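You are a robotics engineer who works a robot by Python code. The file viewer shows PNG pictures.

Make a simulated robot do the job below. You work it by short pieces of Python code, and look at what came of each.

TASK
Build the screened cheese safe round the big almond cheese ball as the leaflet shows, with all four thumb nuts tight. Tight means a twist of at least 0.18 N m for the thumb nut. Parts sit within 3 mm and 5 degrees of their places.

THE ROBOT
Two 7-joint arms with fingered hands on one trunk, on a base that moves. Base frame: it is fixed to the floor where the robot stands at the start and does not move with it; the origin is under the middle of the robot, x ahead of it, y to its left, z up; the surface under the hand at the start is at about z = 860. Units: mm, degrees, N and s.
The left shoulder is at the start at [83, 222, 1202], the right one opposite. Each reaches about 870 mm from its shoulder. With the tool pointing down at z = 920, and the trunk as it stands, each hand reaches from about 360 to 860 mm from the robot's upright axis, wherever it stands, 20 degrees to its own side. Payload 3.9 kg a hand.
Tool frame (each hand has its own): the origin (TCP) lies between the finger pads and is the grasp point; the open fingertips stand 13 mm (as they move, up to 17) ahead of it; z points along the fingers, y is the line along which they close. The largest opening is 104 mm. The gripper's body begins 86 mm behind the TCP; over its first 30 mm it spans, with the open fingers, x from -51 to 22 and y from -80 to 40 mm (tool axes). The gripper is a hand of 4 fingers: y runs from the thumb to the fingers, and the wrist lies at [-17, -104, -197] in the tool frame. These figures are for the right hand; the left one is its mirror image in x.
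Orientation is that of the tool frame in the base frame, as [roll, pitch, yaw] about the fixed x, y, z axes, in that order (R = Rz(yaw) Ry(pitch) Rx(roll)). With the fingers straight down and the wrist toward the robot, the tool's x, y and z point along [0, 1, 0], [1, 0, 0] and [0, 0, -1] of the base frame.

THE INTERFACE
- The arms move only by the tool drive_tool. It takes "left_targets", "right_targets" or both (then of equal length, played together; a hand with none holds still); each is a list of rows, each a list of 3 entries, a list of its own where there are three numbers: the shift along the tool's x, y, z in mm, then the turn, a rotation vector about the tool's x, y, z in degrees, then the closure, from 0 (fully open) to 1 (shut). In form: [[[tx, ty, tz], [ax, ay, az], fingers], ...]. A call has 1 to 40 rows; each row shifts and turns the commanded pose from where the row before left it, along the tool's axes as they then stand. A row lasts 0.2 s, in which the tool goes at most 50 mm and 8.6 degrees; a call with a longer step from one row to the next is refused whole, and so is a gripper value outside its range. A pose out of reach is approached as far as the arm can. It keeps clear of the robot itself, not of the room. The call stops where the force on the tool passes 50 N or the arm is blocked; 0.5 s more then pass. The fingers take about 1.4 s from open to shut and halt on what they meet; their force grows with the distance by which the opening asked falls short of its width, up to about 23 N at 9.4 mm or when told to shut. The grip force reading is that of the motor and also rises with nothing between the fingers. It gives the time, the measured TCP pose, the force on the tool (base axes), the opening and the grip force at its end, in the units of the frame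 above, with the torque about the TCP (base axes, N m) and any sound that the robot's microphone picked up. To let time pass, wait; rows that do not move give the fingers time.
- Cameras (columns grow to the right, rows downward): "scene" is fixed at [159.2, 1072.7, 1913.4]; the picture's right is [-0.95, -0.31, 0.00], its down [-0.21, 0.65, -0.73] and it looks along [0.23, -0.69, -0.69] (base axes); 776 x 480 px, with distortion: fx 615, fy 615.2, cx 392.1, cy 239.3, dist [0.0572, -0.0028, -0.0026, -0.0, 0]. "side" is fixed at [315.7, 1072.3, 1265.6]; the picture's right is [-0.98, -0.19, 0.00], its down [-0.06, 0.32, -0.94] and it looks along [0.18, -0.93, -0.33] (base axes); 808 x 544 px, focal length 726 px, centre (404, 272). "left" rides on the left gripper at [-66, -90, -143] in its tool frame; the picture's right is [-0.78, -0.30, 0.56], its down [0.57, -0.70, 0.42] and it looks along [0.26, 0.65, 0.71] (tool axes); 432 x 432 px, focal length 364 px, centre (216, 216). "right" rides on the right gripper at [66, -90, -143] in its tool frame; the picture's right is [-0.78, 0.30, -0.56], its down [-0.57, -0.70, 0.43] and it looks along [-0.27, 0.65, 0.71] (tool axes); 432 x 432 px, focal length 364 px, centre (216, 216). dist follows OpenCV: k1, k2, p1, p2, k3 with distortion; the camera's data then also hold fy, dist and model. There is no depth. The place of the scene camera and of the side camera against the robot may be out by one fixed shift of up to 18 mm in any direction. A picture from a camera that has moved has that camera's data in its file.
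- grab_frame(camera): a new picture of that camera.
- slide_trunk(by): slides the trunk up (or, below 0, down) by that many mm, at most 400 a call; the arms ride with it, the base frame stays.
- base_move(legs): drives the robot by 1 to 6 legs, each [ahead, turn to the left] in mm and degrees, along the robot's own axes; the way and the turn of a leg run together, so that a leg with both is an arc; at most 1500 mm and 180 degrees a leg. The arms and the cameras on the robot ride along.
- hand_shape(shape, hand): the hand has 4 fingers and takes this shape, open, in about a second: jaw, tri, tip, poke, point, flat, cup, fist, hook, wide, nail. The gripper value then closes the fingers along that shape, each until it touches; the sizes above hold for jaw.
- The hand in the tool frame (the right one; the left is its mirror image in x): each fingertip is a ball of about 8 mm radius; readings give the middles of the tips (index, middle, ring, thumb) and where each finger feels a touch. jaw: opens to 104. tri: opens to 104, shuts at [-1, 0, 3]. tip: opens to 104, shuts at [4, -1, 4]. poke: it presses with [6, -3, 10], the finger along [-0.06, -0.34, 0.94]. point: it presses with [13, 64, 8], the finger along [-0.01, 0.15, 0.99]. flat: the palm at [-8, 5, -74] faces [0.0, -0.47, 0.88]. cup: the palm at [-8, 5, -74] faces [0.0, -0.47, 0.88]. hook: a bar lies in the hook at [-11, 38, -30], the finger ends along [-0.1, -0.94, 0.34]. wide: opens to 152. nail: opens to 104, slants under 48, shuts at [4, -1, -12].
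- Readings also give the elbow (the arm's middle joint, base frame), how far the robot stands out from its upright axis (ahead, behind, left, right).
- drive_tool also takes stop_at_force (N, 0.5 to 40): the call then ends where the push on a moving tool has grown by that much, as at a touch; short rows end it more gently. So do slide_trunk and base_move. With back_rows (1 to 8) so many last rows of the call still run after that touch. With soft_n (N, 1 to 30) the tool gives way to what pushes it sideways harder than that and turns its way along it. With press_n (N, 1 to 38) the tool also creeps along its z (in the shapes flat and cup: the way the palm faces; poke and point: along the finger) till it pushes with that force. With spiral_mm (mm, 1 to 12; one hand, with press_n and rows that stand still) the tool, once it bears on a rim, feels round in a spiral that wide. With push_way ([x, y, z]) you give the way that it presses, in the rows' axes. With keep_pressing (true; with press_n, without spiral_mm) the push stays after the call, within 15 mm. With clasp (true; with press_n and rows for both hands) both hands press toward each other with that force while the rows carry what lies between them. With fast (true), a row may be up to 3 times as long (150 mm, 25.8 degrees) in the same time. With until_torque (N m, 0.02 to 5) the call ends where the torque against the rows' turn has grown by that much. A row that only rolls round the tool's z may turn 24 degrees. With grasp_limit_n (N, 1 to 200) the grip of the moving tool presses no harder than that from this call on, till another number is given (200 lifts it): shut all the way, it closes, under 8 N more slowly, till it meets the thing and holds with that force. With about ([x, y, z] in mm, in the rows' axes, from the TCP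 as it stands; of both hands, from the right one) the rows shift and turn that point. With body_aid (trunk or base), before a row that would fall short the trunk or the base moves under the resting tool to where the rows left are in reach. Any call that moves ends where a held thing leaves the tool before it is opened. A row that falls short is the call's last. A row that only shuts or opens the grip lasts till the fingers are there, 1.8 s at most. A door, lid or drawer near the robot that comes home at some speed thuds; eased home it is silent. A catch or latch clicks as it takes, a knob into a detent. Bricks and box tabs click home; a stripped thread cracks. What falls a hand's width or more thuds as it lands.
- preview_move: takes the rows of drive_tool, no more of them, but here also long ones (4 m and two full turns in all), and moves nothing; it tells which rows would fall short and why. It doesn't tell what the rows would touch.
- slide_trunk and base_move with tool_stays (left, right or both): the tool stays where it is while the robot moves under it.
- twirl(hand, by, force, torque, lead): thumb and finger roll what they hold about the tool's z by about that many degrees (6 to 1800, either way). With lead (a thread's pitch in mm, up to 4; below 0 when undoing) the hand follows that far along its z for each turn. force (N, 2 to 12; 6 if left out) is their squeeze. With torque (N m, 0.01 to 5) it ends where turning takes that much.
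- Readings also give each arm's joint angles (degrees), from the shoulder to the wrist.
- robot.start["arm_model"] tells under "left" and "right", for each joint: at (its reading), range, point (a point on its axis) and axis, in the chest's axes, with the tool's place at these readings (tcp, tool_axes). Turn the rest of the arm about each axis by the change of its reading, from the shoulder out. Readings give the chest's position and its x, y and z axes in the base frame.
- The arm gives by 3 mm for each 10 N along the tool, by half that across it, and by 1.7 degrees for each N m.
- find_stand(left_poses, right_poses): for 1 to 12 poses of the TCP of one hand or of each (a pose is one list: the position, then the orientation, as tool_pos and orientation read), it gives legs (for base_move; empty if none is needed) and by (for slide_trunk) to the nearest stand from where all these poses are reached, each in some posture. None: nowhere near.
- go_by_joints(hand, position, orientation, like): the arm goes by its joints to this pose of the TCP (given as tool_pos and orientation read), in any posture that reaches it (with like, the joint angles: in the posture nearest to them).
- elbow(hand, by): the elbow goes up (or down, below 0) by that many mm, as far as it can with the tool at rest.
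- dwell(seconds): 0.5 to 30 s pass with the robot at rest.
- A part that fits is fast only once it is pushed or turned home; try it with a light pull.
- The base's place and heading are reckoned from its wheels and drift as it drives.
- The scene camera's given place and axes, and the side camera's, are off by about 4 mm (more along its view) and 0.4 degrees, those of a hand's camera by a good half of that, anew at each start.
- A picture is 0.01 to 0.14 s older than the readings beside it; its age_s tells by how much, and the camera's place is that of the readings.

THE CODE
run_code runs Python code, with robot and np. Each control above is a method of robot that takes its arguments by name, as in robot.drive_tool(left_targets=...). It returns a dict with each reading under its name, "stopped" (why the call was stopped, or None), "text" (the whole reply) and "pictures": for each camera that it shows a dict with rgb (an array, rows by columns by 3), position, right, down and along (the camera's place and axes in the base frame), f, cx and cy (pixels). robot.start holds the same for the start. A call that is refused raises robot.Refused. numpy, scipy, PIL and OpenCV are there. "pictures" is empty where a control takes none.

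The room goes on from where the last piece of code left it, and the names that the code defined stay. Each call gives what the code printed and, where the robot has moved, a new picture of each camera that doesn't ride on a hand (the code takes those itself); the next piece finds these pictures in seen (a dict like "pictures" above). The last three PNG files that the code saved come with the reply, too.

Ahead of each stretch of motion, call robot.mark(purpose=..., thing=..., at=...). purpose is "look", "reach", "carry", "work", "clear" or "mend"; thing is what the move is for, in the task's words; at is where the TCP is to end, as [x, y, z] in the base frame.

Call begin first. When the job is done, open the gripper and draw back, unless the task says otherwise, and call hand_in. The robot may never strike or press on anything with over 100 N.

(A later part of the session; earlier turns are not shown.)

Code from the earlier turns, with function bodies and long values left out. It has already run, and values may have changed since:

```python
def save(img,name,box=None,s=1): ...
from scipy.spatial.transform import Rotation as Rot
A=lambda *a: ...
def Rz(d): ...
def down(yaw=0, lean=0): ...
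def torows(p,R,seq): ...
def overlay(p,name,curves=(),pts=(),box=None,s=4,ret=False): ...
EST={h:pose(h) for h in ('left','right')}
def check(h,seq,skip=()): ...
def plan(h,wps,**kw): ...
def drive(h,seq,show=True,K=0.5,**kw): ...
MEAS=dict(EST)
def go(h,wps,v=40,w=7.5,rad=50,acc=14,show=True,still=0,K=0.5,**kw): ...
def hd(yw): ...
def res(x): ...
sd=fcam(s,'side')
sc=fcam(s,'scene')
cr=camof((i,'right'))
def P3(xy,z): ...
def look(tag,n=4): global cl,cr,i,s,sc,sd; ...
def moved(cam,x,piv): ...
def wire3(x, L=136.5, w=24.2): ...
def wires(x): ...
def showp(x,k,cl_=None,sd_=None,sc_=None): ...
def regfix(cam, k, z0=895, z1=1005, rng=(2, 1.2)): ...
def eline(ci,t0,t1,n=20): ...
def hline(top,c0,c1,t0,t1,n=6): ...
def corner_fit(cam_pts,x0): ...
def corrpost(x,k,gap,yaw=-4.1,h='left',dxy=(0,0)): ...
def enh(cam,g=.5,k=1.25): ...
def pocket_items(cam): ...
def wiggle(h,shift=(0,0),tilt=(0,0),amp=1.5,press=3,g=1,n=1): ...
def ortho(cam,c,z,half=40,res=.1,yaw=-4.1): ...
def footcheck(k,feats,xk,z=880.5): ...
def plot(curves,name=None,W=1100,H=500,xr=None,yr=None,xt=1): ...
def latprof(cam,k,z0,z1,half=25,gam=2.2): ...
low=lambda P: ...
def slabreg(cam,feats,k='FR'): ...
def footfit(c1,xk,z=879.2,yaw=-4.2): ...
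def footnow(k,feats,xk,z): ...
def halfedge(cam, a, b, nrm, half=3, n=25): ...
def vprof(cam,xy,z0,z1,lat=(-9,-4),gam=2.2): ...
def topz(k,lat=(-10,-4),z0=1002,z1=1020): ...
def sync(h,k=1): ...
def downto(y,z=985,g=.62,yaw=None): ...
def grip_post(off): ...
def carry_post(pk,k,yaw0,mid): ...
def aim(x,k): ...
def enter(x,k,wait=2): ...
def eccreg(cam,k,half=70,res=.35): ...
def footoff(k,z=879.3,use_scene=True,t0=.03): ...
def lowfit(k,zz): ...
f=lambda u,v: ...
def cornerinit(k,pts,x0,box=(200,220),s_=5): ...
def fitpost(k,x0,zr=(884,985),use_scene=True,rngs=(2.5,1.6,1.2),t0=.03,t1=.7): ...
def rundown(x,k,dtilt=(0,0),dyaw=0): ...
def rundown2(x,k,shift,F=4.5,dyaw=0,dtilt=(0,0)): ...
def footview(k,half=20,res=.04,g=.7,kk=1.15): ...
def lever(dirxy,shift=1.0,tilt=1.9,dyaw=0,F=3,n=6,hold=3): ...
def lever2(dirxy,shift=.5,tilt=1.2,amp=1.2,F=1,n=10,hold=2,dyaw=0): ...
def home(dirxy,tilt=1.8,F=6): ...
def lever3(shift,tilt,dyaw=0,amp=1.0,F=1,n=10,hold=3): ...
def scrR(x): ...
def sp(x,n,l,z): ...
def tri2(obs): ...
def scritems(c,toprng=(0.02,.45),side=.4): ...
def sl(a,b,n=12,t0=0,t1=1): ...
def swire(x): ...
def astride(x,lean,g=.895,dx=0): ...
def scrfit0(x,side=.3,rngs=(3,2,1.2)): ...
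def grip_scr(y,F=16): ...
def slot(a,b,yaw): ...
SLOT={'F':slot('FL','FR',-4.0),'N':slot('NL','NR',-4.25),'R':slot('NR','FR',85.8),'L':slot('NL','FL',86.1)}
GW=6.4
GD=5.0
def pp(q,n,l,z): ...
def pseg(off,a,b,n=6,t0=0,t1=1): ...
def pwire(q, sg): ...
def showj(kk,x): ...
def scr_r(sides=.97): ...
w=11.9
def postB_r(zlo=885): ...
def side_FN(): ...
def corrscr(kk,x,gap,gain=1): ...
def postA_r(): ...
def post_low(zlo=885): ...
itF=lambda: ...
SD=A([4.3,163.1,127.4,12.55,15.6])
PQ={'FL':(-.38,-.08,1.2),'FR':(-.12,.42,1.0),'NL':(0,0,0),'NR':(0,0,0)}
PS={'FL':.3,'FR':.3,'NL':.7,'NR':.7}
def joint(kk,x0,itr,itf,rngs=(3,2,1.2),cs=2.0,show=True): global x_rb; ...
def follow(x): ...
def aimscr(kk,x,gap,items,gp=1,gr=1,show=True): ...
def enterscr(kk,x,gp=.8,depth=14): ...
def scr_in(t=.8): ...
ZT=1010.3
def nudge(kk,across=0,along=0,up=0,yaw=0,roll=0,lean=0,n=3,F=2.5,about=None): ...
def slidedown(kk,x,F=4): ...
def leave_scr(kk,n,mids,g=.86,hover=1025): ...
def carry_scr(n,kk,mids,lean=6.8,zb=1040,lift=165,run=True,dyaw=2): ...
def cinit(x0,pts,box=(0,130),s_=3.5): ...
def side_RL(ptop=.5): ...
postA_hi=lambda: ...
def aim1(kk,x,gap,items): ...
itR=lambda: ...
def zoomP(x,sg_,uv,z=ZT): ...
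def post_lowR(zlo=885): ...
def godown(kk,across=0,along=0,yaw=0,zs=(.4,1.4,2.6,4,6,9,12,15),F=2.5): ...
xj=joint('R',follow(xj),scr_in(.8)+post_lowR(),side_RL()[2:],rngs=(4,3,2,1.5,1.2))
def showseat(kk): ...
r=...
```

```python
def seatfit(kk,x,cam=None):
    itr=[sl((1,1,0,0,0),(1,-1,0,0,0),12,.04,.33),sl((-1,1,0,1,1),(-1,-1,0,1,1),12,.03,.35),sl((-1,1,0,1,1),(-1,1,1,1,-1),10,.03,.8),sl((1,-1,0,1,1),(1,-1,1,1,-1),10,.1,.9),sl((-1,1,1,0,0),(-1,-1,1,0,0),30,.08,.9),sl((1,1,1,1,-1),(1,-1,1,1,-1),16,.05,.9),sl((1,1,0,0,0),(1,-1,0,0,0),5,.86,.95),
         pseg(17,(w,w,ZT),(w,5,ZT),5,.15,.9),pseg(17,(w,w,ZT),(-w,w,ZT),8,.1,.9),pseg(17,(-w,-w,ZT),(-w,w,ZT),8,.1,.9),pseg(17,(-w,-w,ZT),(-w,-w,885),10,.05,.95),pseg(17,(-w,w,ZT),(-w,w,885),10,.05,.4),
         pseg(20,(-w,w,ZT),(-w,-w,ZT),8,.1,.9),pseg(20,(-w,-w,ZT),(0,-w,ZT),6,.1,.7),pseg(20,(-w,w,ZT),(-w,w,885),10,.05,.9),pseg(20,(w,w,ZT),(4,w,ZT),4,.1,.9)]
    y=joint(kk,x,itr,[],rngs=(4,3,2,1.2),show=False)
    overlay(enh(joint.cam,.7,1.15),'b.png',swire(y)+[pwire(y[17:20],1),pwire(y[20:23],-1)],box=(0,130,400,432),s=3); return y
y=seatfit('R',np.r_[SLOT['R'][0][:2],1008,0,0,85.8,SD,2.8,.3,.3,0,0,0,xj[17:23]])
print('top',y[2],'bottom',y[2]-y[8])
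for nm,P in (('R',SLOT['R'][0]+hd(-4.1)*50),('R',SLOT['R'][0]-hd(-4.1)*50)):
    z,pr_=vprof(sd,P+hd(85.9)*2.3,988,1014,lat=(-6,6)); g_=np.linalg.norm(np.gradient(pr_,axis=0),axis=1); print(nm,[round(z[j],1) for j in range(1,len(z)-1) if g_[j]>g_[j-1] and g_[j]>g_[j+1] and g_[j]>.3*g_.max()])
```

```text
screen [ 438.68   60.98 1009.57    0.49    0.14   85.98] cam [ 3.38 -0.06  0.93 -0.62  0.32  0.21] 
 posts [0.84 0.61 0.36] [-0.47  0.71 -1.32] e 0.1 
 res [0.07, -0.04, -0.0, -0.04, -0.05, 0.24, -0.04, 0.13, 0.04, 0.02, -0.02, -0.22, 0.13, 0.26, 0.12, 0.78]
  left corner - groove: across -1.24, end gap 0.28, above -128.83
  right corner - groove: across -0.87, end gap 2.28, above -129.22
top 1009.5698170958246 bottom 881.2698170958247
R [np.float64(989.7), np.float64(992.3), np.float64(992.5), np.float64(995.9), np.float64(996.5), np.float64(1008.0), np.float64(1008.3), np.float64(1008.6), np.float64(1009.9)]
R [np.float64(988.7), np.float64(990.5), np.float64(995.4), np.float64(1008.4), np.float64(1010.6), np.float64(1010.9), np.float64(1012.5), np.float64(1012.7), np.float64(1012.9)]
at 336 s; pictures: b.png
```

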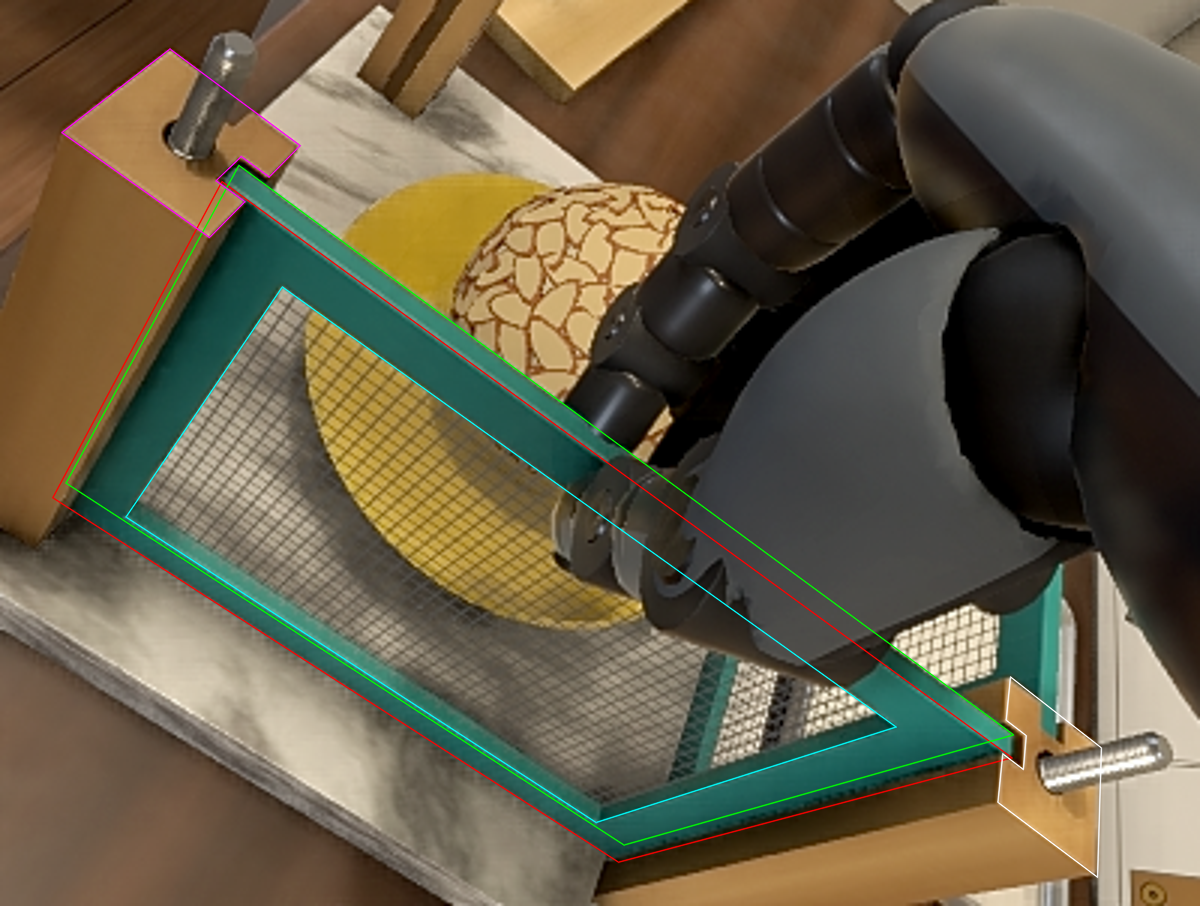

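```python
y=leave_scr('R',3,[((620,-90,1095),35)])
```

```text
check ({'upper': (330, 'other_upper'), 'fore': (168, 'rodFR'), 'hand': (85, 'rodFR'), 'cam': (132, 'rodNR')}, np.float64(0.1), array([ 18.,  39., -17.,  70.,  18., -43.,  36.])) every row is in reach
t 341.6 stopped: None
  right [776.5, -194.5, 1025.2] [173.2, 0.1, 92.5] F [-0.8, 0.1, -0.7] T [-0.01, 0.01, 0.01] w 15.7 g 0.1 el [310.7, -298.9, 1254.0] q [18.0, 38.7, -17.0, 70.8, 18.0, -43.2, 36.0]
    right joints allow a turn about the tool's z of : [90.0, -70.0]
  fused [ 775.73 -194.06 1025.22] meas-target [0.43 1.36 0.22] [ 0.01 -0.27  0.22] rows 19
[774.65, -194.85, 995.23, -0.39, 0.0, 2.25] 0.19 [0.17, 0.08, 0.26, 0.41, 0.05, 0.1]
at 342 s; pictures: scene, side, b.png
```

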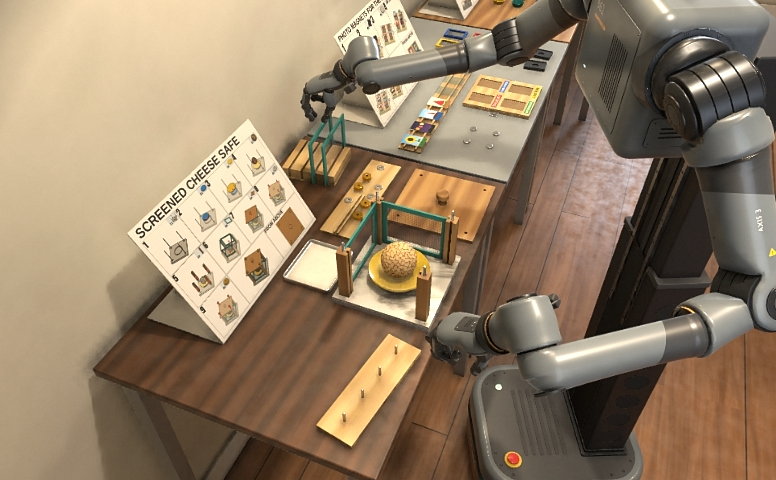

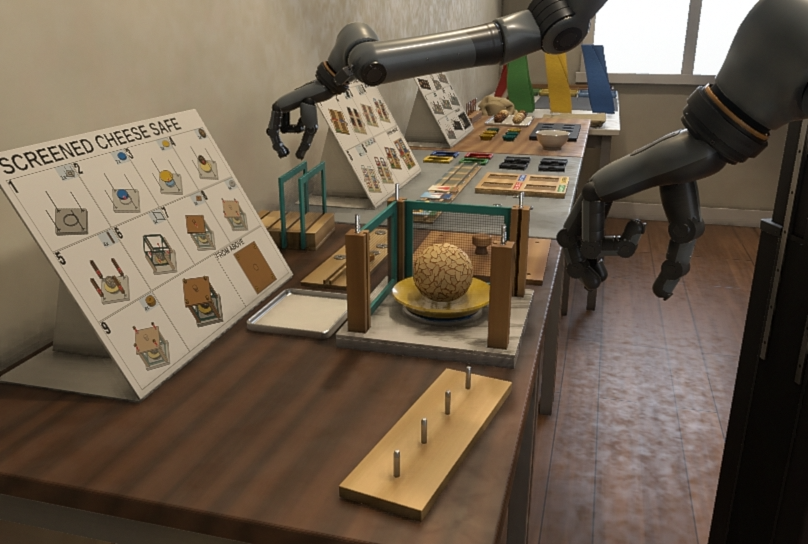

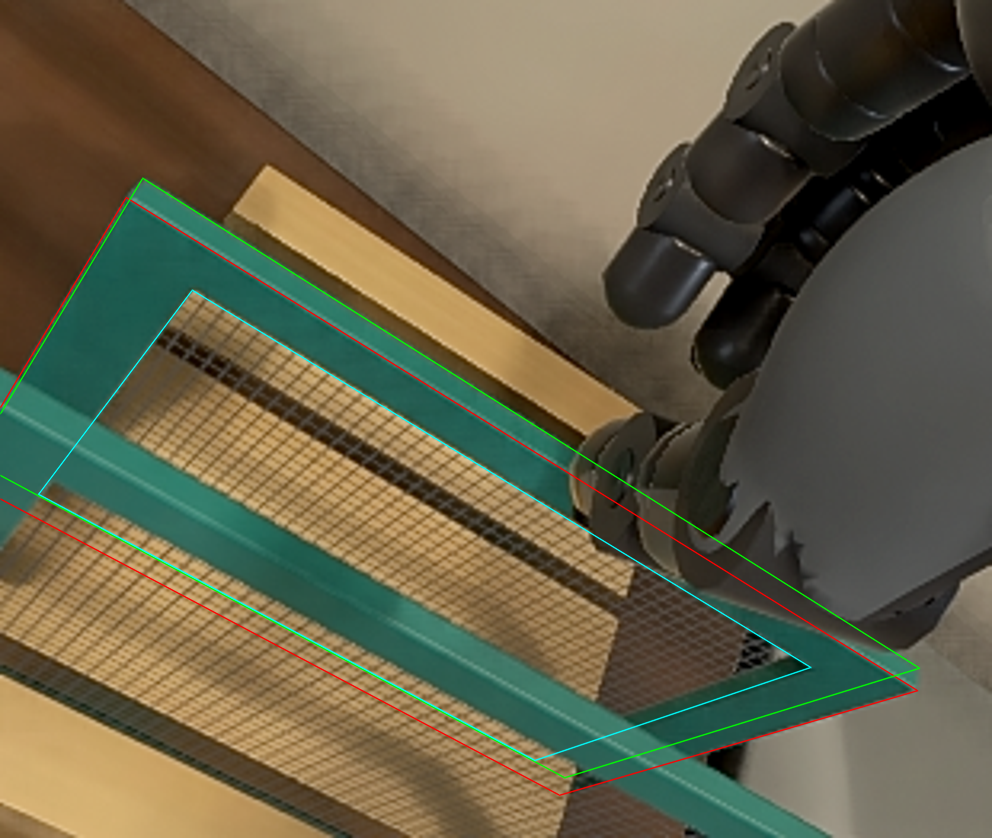

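```python
y=astride(y,6.5,g=.875,dx=.3)
o=MEAS['right'][1].inv().apply(sp(y,0,0,-6)-MEAS['right'][0])
if abs(o[1])<3 and abs(o[2]-3.2)<2: 
    y=grip_scr(y,F=18)
    carry_scr(3,'N',[((600,-70,1190),2)],run=False,dyaw=3)
    c_=SLOT['N'][0]; Rf=down(-1,6.8)
    seq=plan('right',[(EST['right'][0]+A([0,0,165]),Rf,1),(A([600,-70,1190]),Rf,1),(P3(c_,1165),Rf,1),(P3(c_,1004),Rf,1)],v=45,rad=10)
    print(robot.preview_move(right_targets=torows(*EST['right'],seq))['text'],check('right',seq,('scr3',)))
```

```text
t 343.7 stopped: None
  right [776.0, -193.9, 993.1] [173.6, 0.2, 92.4] F [0.7, 0.0, -0.5] T [0.02, 0.03, -0.01] w 11.3 g 0.0 el [316.5, -286.1, 1250.5] q [19.2, 36.1, -18.3, 64.5, 16.4, -38.9, 36.0]
    right joints allow a turn about the tool's z of : [80.0, -60.0]
  fused [ 774.92 -193.37  993.07] meas-target [0.04 0.17 0.62] [-0.15  0.12  0.15] rows 9
[774.8, -195.05, 995.29, -0.57, 0.0, 2.22] 0.13 [0.22, 0.07, 0.26, 0.38, 0.05, 0.1] rail middle in tool [-1.7 -0.6  3.8] [[8.0, 13.9, 4.4], [-10.6, 14.2, 4.3], [-29.1, -7.5, -54.0], [0.1, -15.4, 2.6]]
t 345.6 stopped: None
  right [775.9, -192.9, 993.4] [173.6, 0.2, 92.4] F [-0.3, 0.4, -0.8] T [0.0, 0.02, 0.03] w 5.4 g 18.0 el [316.5, -286.1, 1250.5] q [19.3, 36.0, -18.3, 64.2, 16.5, -38.7, 36.0]
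    left_mean force : [0.16, 0.24, 0.09]
    right_mean force : [0.19, -0.08, -0.06]
    right_touch : [[8.1, 3.5, 2.4], [-10.4, 3.4, 2.5], None, [0.1, -0.9, 1.9]]
    right joints allow a turn about the tool's z of : [80.0, -60.0]
  fused [ 775.13 -192.94  992.92] meas-target [0.7  0.62 0.52] [-0.18  0.11  0.17] rows 4
[[8.0, 8.6, 3.7], [-10.9, 9.3, 2.6], [-29.4, -6.6, -62.9], [0.4, -6.7, 2.0]]
[775.88, -194.68, 993.31, -0.62, -0.0, 2.24] 0.4 [0.76, 0.09, 0.93, 1.17, 0.05, 0.14] rail middle in tool [-1.8  0.1  5.7] [[8.0, 8.6, 3.7], [-10.9, 9.3, 2.6], [-29.4, -6.6, -62.9], [0.4, -6.7, 2.0]]
check ({'upper': (237, 'rodNR'), 'fore': (160, 'scr4'), 'hand': (72, 'scr4'), 'cam': (122, 'scr4')}, np.float64(0.2), array([  10.,    4.,  -66.,  117.,  -36., -113.,   74.])) every row is in reach
every row is in reach
right fingertips at the last pose, as now bent (base frame): [[366.0, 164.0, 1004.0], [366.0, 145.0, 1004.0], [342.0, 126.0, 1067.0], [350.0, 156.0, 1003.0]] ({'upper': (248, 'rodNR'), 'fore': (149, 'rodNR'), 'hand': (76, 'scr4'), 'cam': (124, 'rodNL')}, np.float64(0.1), array([ 10.,  14., -73., 100., -30., -94.,  96.]))
at 346 s; pictures: scene, side, b.png
```

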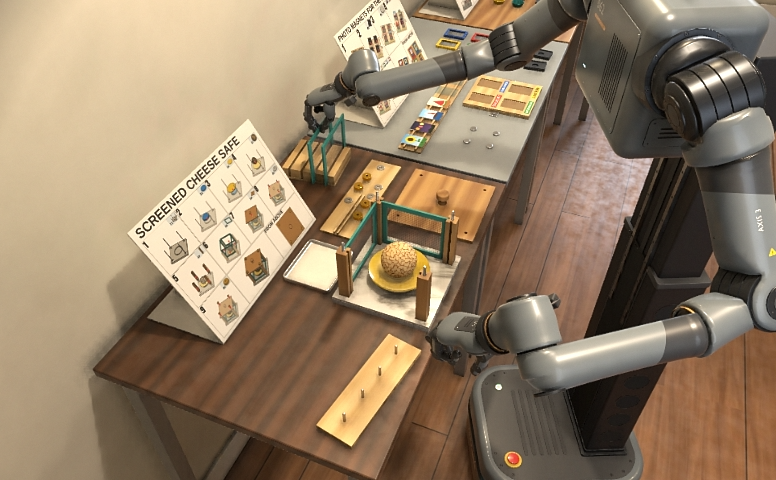

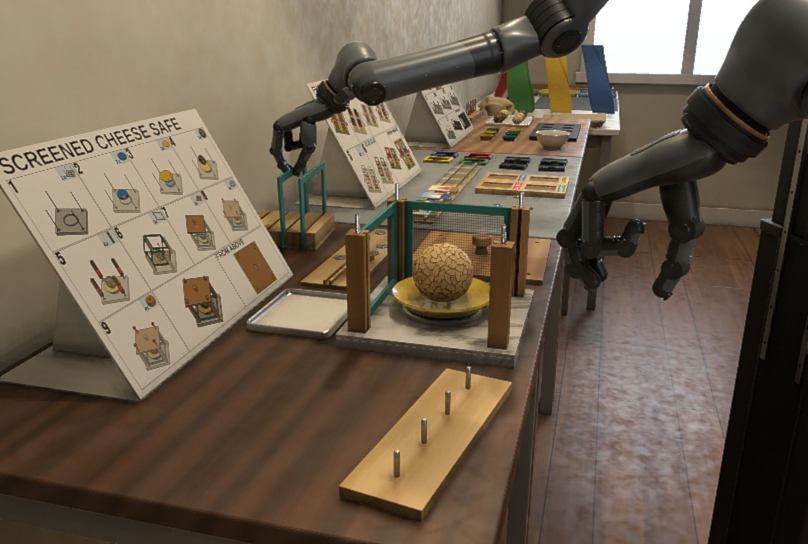

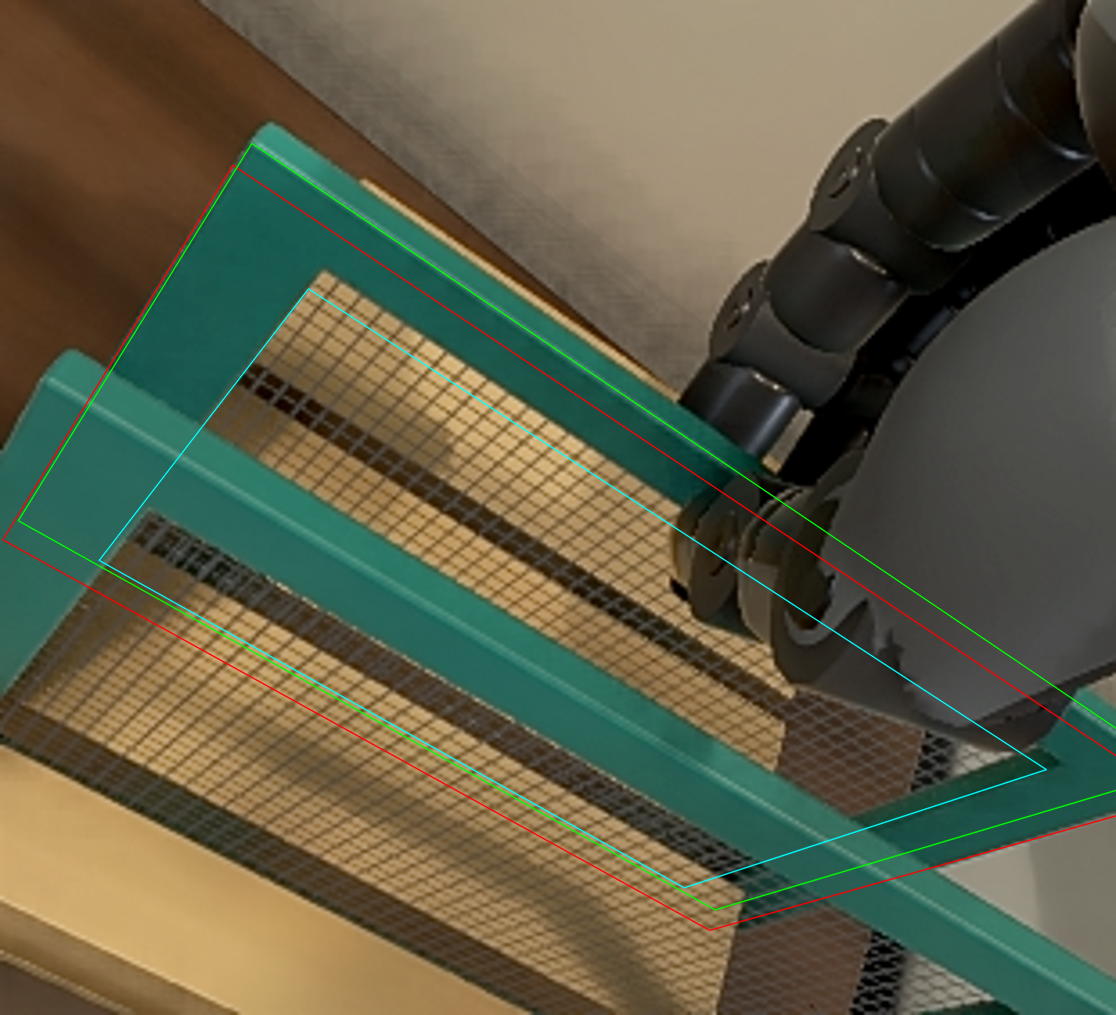

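```python
x0=carry_scr(3,'N',[((600,-70,1190),2)],dyaw=3)
```

```text
check ({'upper': (237, 'rodNR'), 'fore': (160, 'scr4'), 'hand': (72, 'scr4'), 'cam': (122, 'scr4')}, np.float64(0.2), array([  10.,    4.,  -66.,  117.,  -36., -113.,   74.])) every row is in reach
t 351.7 stopped: None
  right [355.0, 158.2, 1166.6] [173.2, 0.2, 88.9] F [0.1, 0.6, -0.7] T [-0.01, 0.03, 0.0] w 4.2 g 18.1 el [205.2, -154.0, 1179.2] q [10.1, 4.5, -65.2, 117.7, -36.1, -112.7, 73.8]
    left_mean force : [-0.19, 0.26, -0.04]
    right_mean force : [-0.26, 0.27, -0.36]
    right_touch : [[7.8, 4.8, 3.1], [-11.2, 3.3, 1.1], None, [0.7, -0.7, 1.5]]
    right joints allow a turn about the tool's z of : [10.0, -310.0]
  fused [ 354.66  158.92 1166.25] meas-target [1.26 0.16 1.47] [-0.12  0.09  0.11] rows 30
at 352 s; pictures: scene, side, b.png, a.png
```

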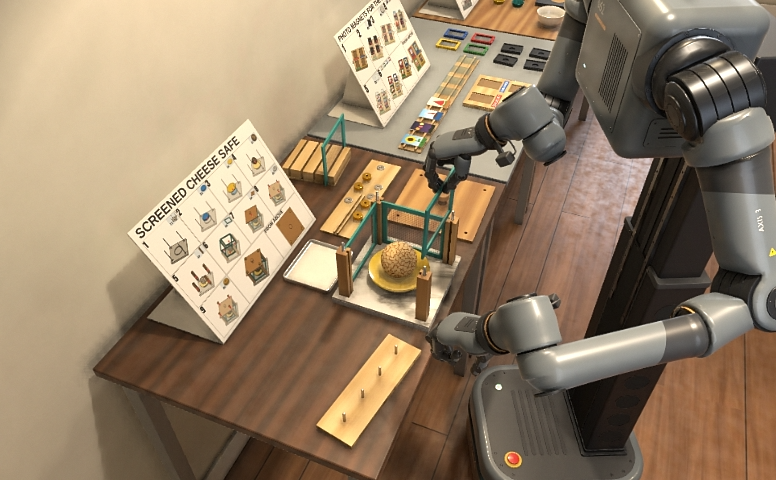

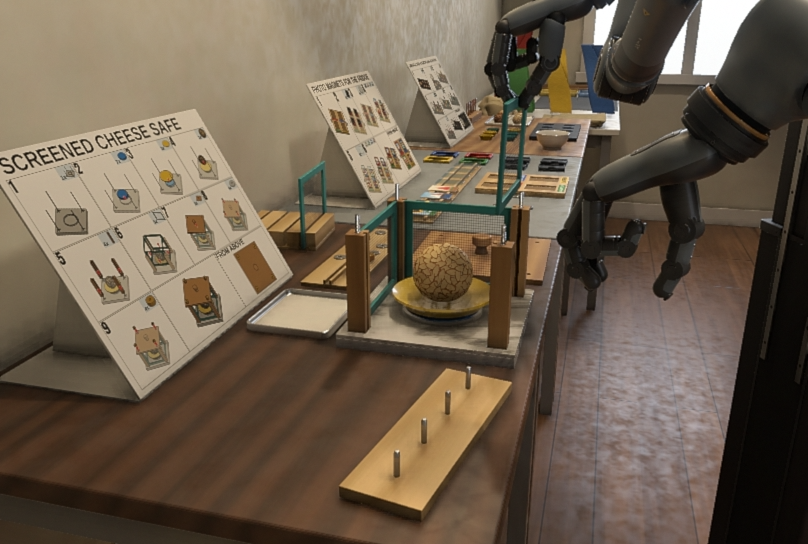

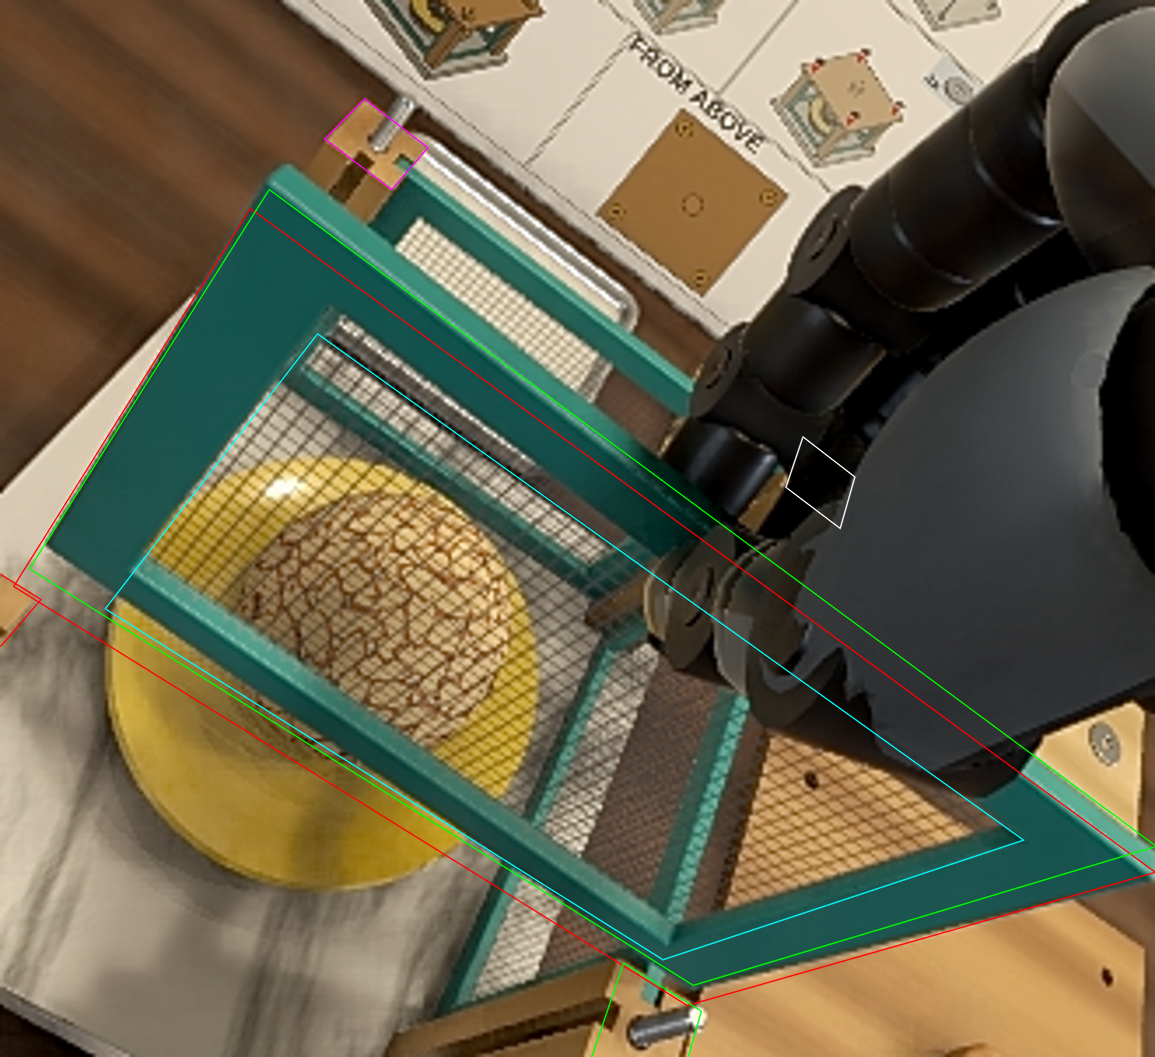

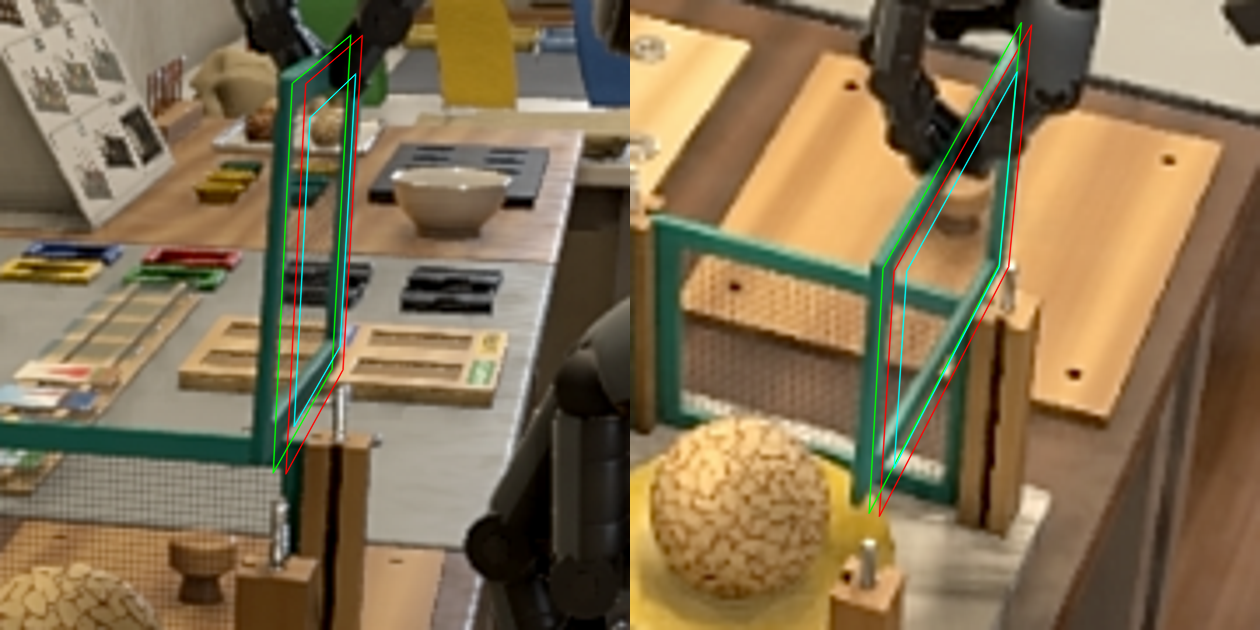

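```python
PQ['NR']=(.6,.4,.4); PS['NR']=.7
y0=cinit(x0,{(0,0):(268,184),(0,3):(45,545),(0,2):(690,985),(2,0):(333,308)})
def side_N(): 
    return [(sd,sl((1,1,0,0,0),(1,1,1,0,0),16,.03,.8)),(sd,sl((-1,-1,0,0,0),(-1,-1,1,0,0),16,.3,.97)),(sd,sl((-1,1,0,1,1),(-1,1,1,1,-1),10,.05,.8)),(sd,sl((-1,1,1,0,0),(-1,-1,1,0,0),8,.4,.9)),
            (sd,pseg(17,(w,w,ZT),(w,w,900),10,.03,.6)),(sd,pseg(17,(-w,w,ZT),(-w,w,900),10,.6,.95)),(sd,pseg(20,(-w,-w,ZT),(-w,-w,900),10,.03,.6)),
            (sc,sl((1,1,0,0,0),(1,1,1,0,0),10,.2,.95)),(sc,sl((-1,-1,0,0,0),(-1,-1,1,0,0),8,.55,.95)),(sc,sl((-1,1,1,0,0),(-1,-1,1,0,0),12,.05,.95))]
xj=joint('N',y0,scr_r()+postB_r()[1:3]+[pseg(20,(-w,w,ZT),(-GW/2,w,ZT),3,.2,.6),pseg(20,(w,w,ZT),(GW/2,w,ZT),3,.2,.8)]+postA_hi(),side_N(),rngs=(4,3,2,1.2))
```

```text
[ 358.4  156.9 1168.7   -2.3    0.2   -6.2] [ 0.  -0.1 -0.1 -0.2  0.1  0.1 -0.1  0.3  0.7  0.2  0.4]
screen [ 358.27  156.63 1169.74   -1.8    -0.11   -6.5 ] cam [ 2.03 -0.83  0.55 -0.05  0.28 -0.02] 
 posts [-0.4  -0.19  0.93] [0.03 0.58 0.11] e 0.12 
 res [0.01, -0.0, 0.11, -0.08, 0.03, -0.18, -0.06, 0.04, 0.09, -0.07, 0.02, -0.02, -0.01, 0.03, -0.04, -0.07, 0.03, 0.11, 0.07, 0.03, -0.13, -0.03, -0.02, -0.06, 0.05]
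  left corner - groove: across 9.98, end gap 1.40, above 31.05
  right corner - groove: across 3.38, end gap 0.97, above 31.37
at 352 s; pictures: b.png, a.png
```

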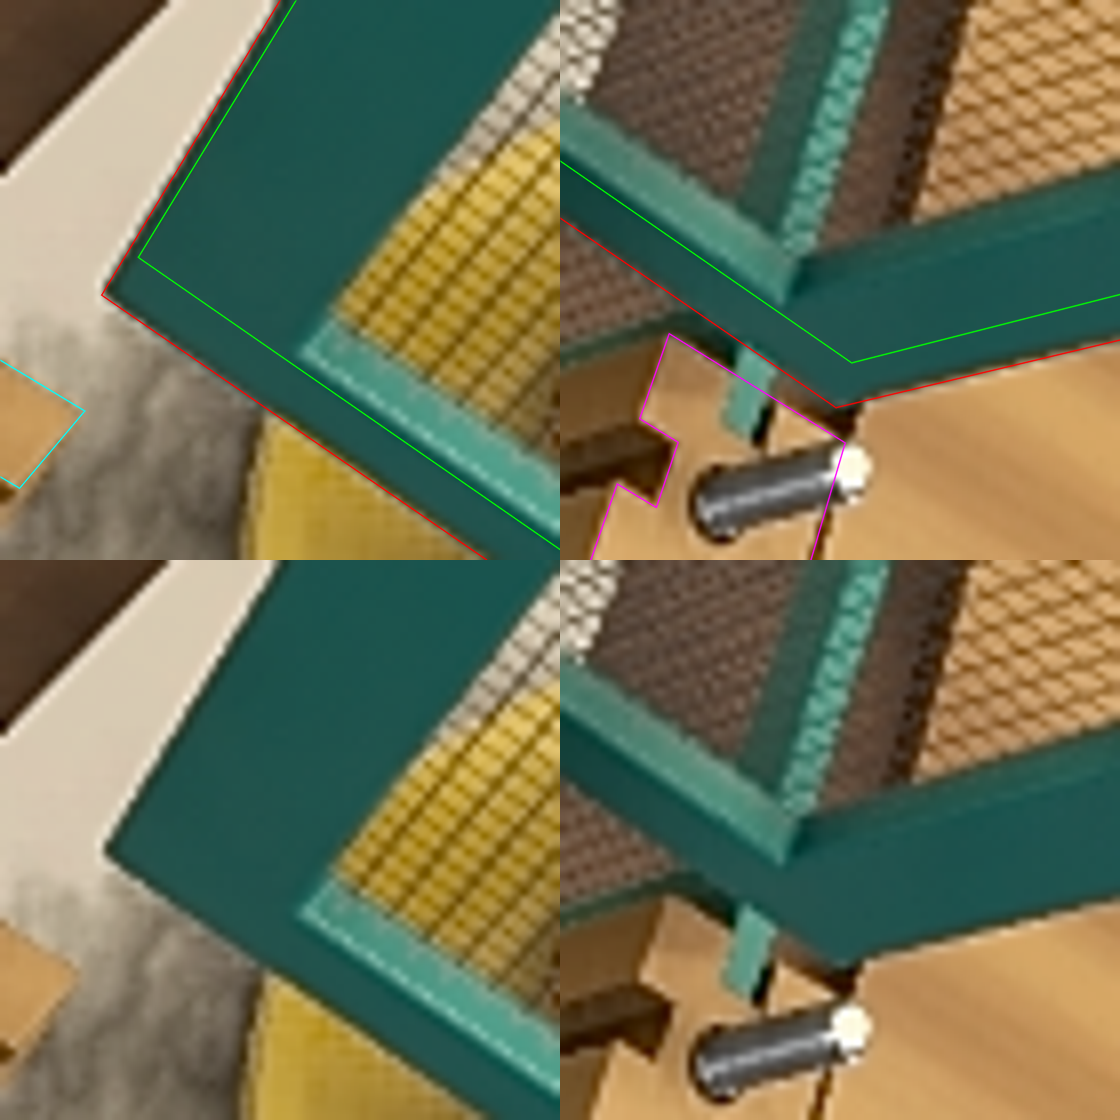

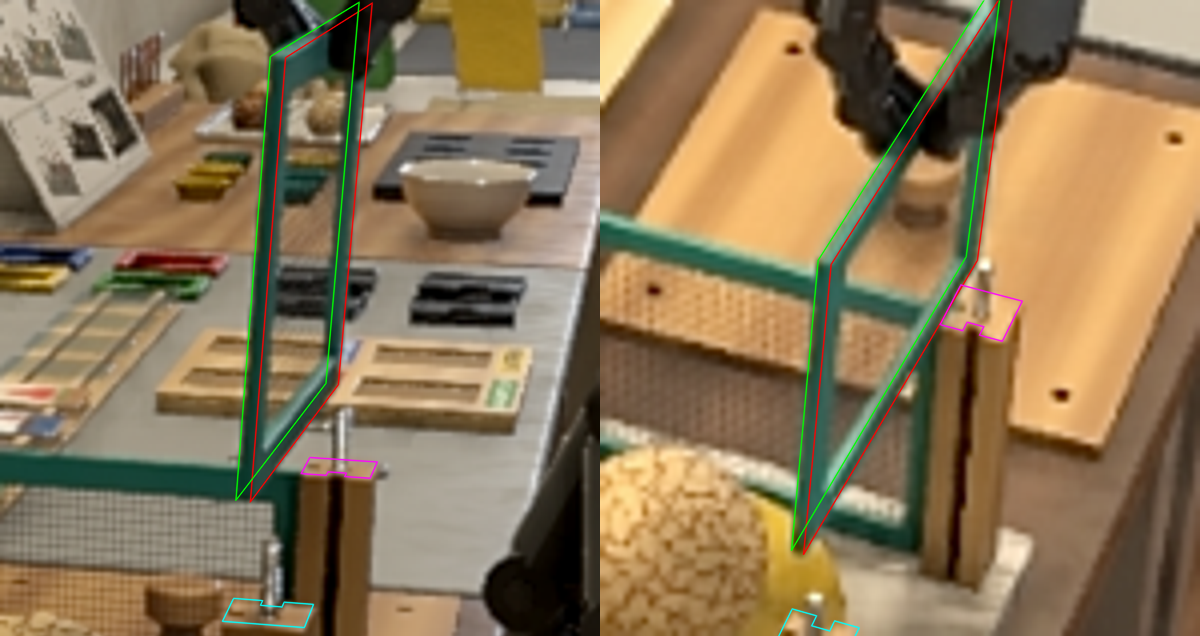

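```python
def corrtilt(kk,x,above=3,egap=3,roll=2.5):
    c_,yw,a_,b_=SLOT[kk]; p,R=EST['right']; pm=MEAS['right'][0]+x[11:14]
    gl,gr=pp(x[17:20],0,-(11.9-GD),ZT),pp(x[20:23],0,(11.9-GD),ZT); d=gl-gr; yaw=np.degrees(np.arctan2(d[1],d[0]))-90
    dR=Rz(yaw)*Rot.from_euler('x',roll,degrees=True)*scrR(x).inv(); cr_=sp(x,0,-x[7]/2,-x[8]); goal=gr+egap*hd(yaw+90)+A([0,0,above]); newp=goal-dR.apply(cr_-pm)
    return p+(newp-pm),dR*R
def aim1(kk,x,items,**kw):
    p1,R1=corrtilt(kk,x,**kw); p0,R0=EST['right']; h=p0[2]-p1[2]
    r=go('right',[(p1+A([0,0,h*.72]),R1,1),(p1,R1,1)],v=7,w=2,acc=4,rad=3,still=1,K=0)
    look('aim '+kk,10); return joint(kk,follow(x),*items(),rngs=(4,3,2,1.5,1.2))
def post_lowN(zlo=885):
    return [pseg(20,(-w,w,ZT),(-w,w,zlo),12,.05,.9),pseg(20,(GW/2,w,ZT),(GW/2,w,zlo),10,.15,.9),pseg(20,(-GW/2,w,ZT),(-GW/2,w,zlo),10,.1,.9),
            pseg(20,(-w,w,ZT),(-GW/2,w,ZT),5,.2,.8),pseg(20,(-w,w,ZT),(-w,-w,ZT),8,.1,.9),pseg(20,(-w,-w,ZT),(0,-w,ZT),6,.1,.9),
            pseg(17,(w,w,ZT),(w,6,ZT),5,.15,.9),pseg(17,(w,w,ZT),(5,w,ZT),5,.15,.85),pseg(17,(-w,-w,ZT),(-w,-3,ZT),6,.15,.85),pseg(17,(-w,-w,ZT),(-GW/2,-w,ZT),4,.2,.8)]
itN=lambda:(scr_r(.93)+post_lowN(),side_N())
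xj=aim1('N',xj,itN,above=3.5,egap=2.8)
```

```text
t 353.4 stopped: None
  right [351.4, 155.4, 1142.2] [174.9, -2.8, 91.1] F [-0.3, -0.9, -0.6] T [-0.03, -0.03, 0.02] w 3.9 g 17.9 el [190.9, -180.3, 1178.4] q [6.3, 8.2, -65.4, 119.2, -34.5, -106.1, 76.0]
    right_touch : [[9.2, 4.0, 2.9], [-11.4, 3.0, 2.2], None, [0.2, -0.3, 3.1]]
    right joints allow a turn about the tool's z of : [20.0, -310.0]
  fused [ 351.46  156.06 1141.92] meas-target [1.15 1.21 1.24] [0.09 0.13 0.02] rows 8
screen [ 355.11  153.84 1144.89   -0.05    2.67   -3.73] cam [ 2.07 -0.28  0.15 -0.03  0.43 -0.09] 
 posts [-0.44 -0.47  0.94] [ 0.02  1.04 -0.1 ] e 0.15 
 res [-0.14, 0.4, 0.13, -0.08, 0.08, -0.19, -0.08, 0.04, -0.07, 0.53, -0.15, 0.13, 0.02, 0.16, 0.14, -0.05, 0.8, -0.13, 0.41, -0.01, 0.05, 0.02, 0.35, 0.07, -0.11, 0.01, -0.05, -0.02, -1.07]
  left corner - groove: across -0.87, end gap -2.21, above 10.22
  right corner - groove: across 0.45, end gap 3.89, above 2.63
at 353 s; pictures: scene, side, b.png, a.png
```

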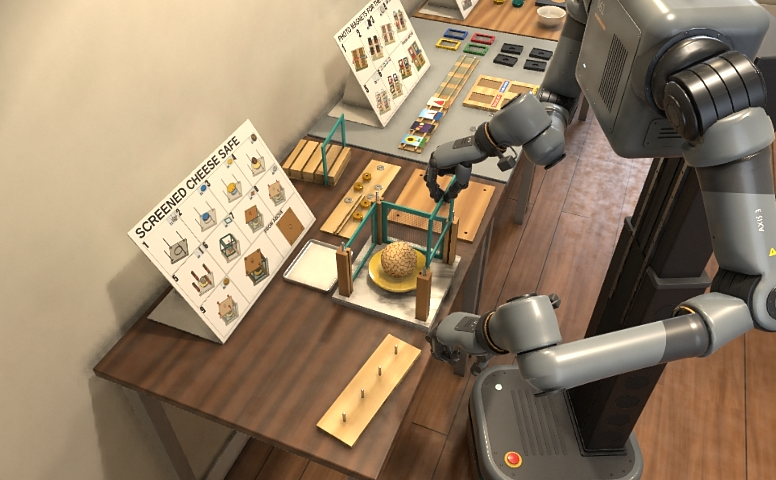

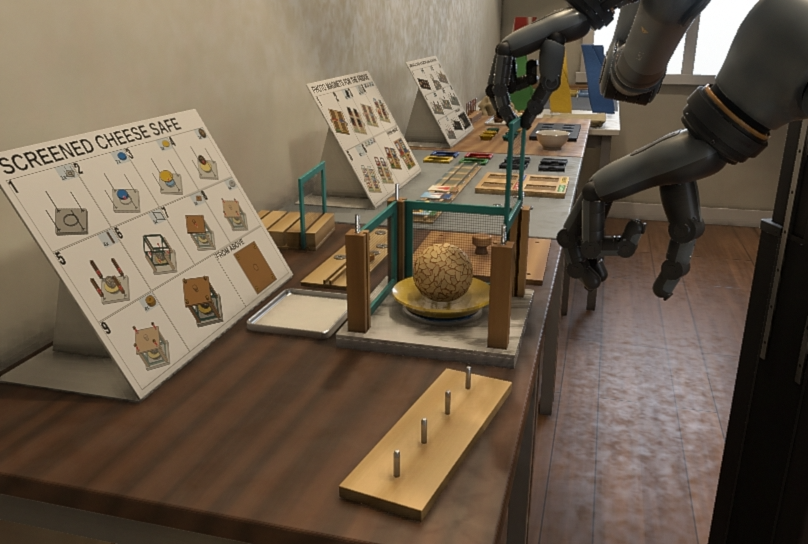

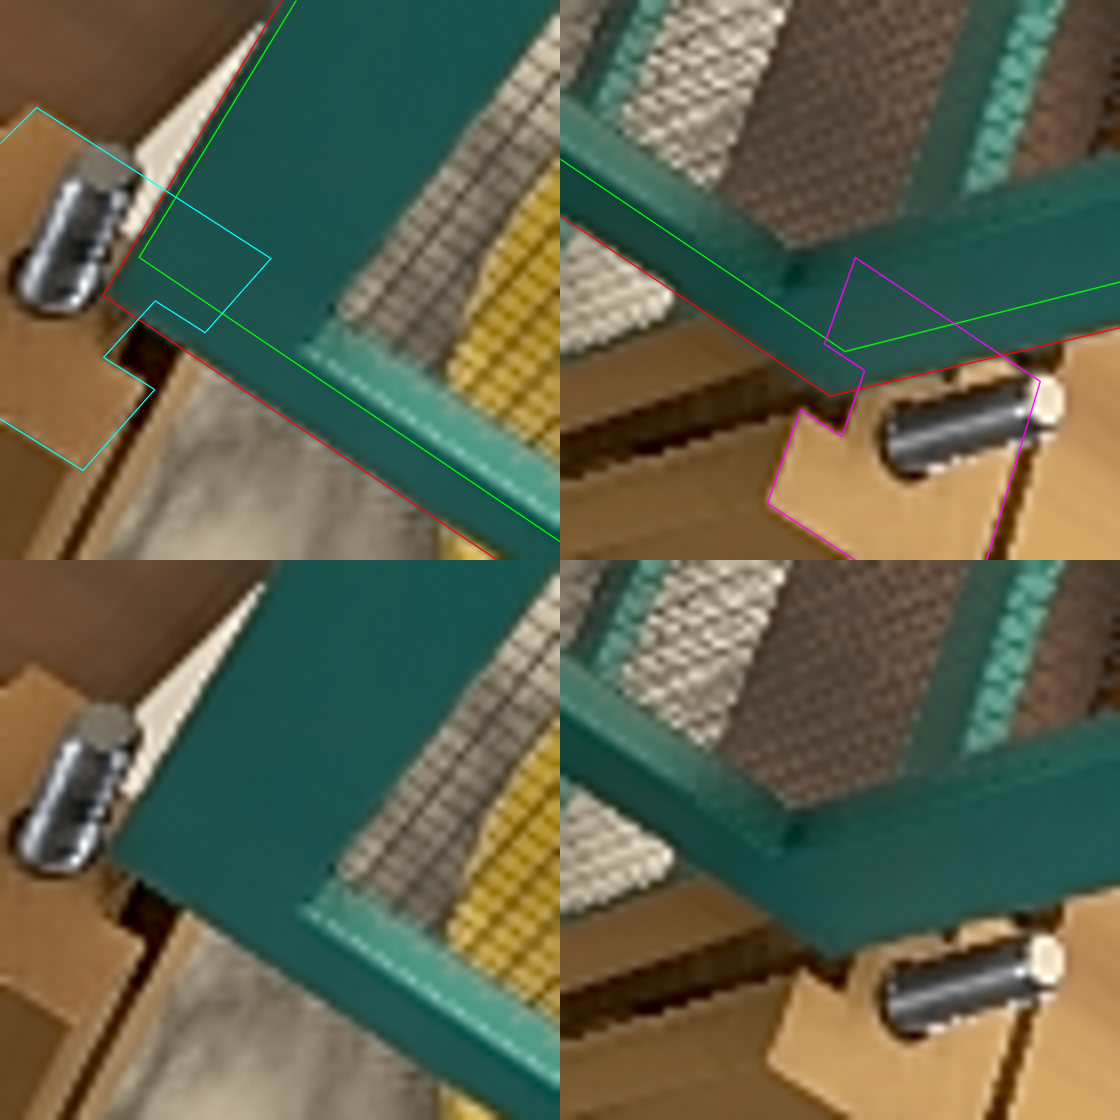

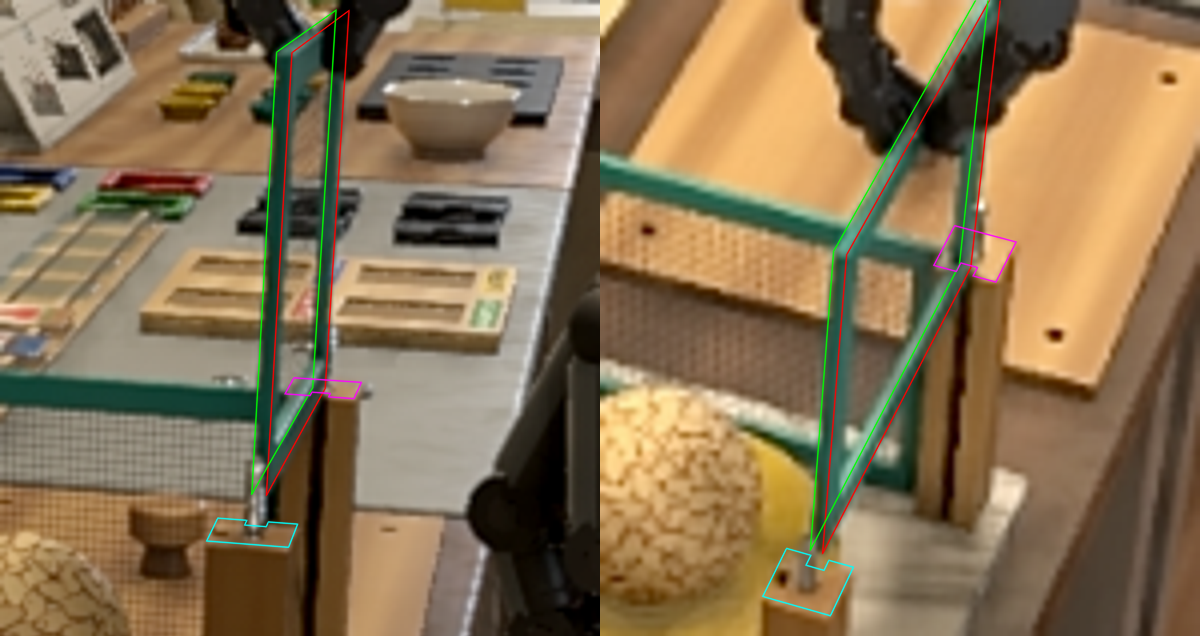

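```python
def firstin(kk,yaw,across,along,down_):
    yw=SLOT[kk][1]; p0,R0=EST['right']; R1=Rz(yaw)*R0; a=across*hd(yw); l=along*hd(yw+90)
    seq=[(p0+a+l*f-A([0,0,down_*g]),R1,1) for f,g in ((0,.1),(0,.3),(0,.55),(.2,.8),(.6,.95),(1,1),(1,1))]
    return drive('right',seq,K=0,stop_at_force=2.5)
r=firstin('N',-.42,0,-3.3,7.7)
itN2=lambda:(scr_in(.88)+post_lowN(),side_N()[:-1])
look('first N',10); xj=joint('N',follow(xj),*itN2(),rngs=(4,3,2,1.5,1.2))
```

```text
t 355.0 stopped: None
  right [350.9, 150.0, 1134.1] [174.8, -2.8, 90.5] F [0.4, 0.3, 0.2] T [-0.01, 0.04, 0.01] w 3.9 g 17.5 el [186.0, -187.1, 1177.6] q [5.3, 9.1, -65.6, 119.2, -34.9, -105.1, 76.9]
    right_touch : [[7.8, 4.5, 3.4], [-10.7, 2.2, 1.9], None, [0.1, -1.4, 3.1]]
    right joints allow a turn about the tool's z of : [20.0, -310.0]
  fused [ 350.59  150.64 1134.42] meas-target [ 0.53 -0.92  1.44] [ 0.07  0.12 -0.13] rows 7
screen [ 354.82  150.   1137.54    0.09    3.     -4.25] cam [ 2.55  1.31  0.36 -0.04  0.49  0.01] 
 posts [-0.62 -1.25  0.41] [-0.08  0.66 -0.3 ] e 0.12 
 res [-0.06, 0.03, 0.11, -0.04, 0.05, -0.15, -0.06, -0.02, 0.01, -0.08, -0.1, 0.17, 0.13, 0.06, -0.11, 0.13, -0.23, -0.26, 0.2, 0.03, 0.18, 0.02, 0.32, 0.1, -0.12, -0.02, -0.01, -0.23]
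  left corner - groove: across -0.19, end gap 0.11, above 3.39
  right corner - groove: across -0.51, end gap 1.19, above -5.16
at 355 s; pictures: scene, side, b.png, a.png
```

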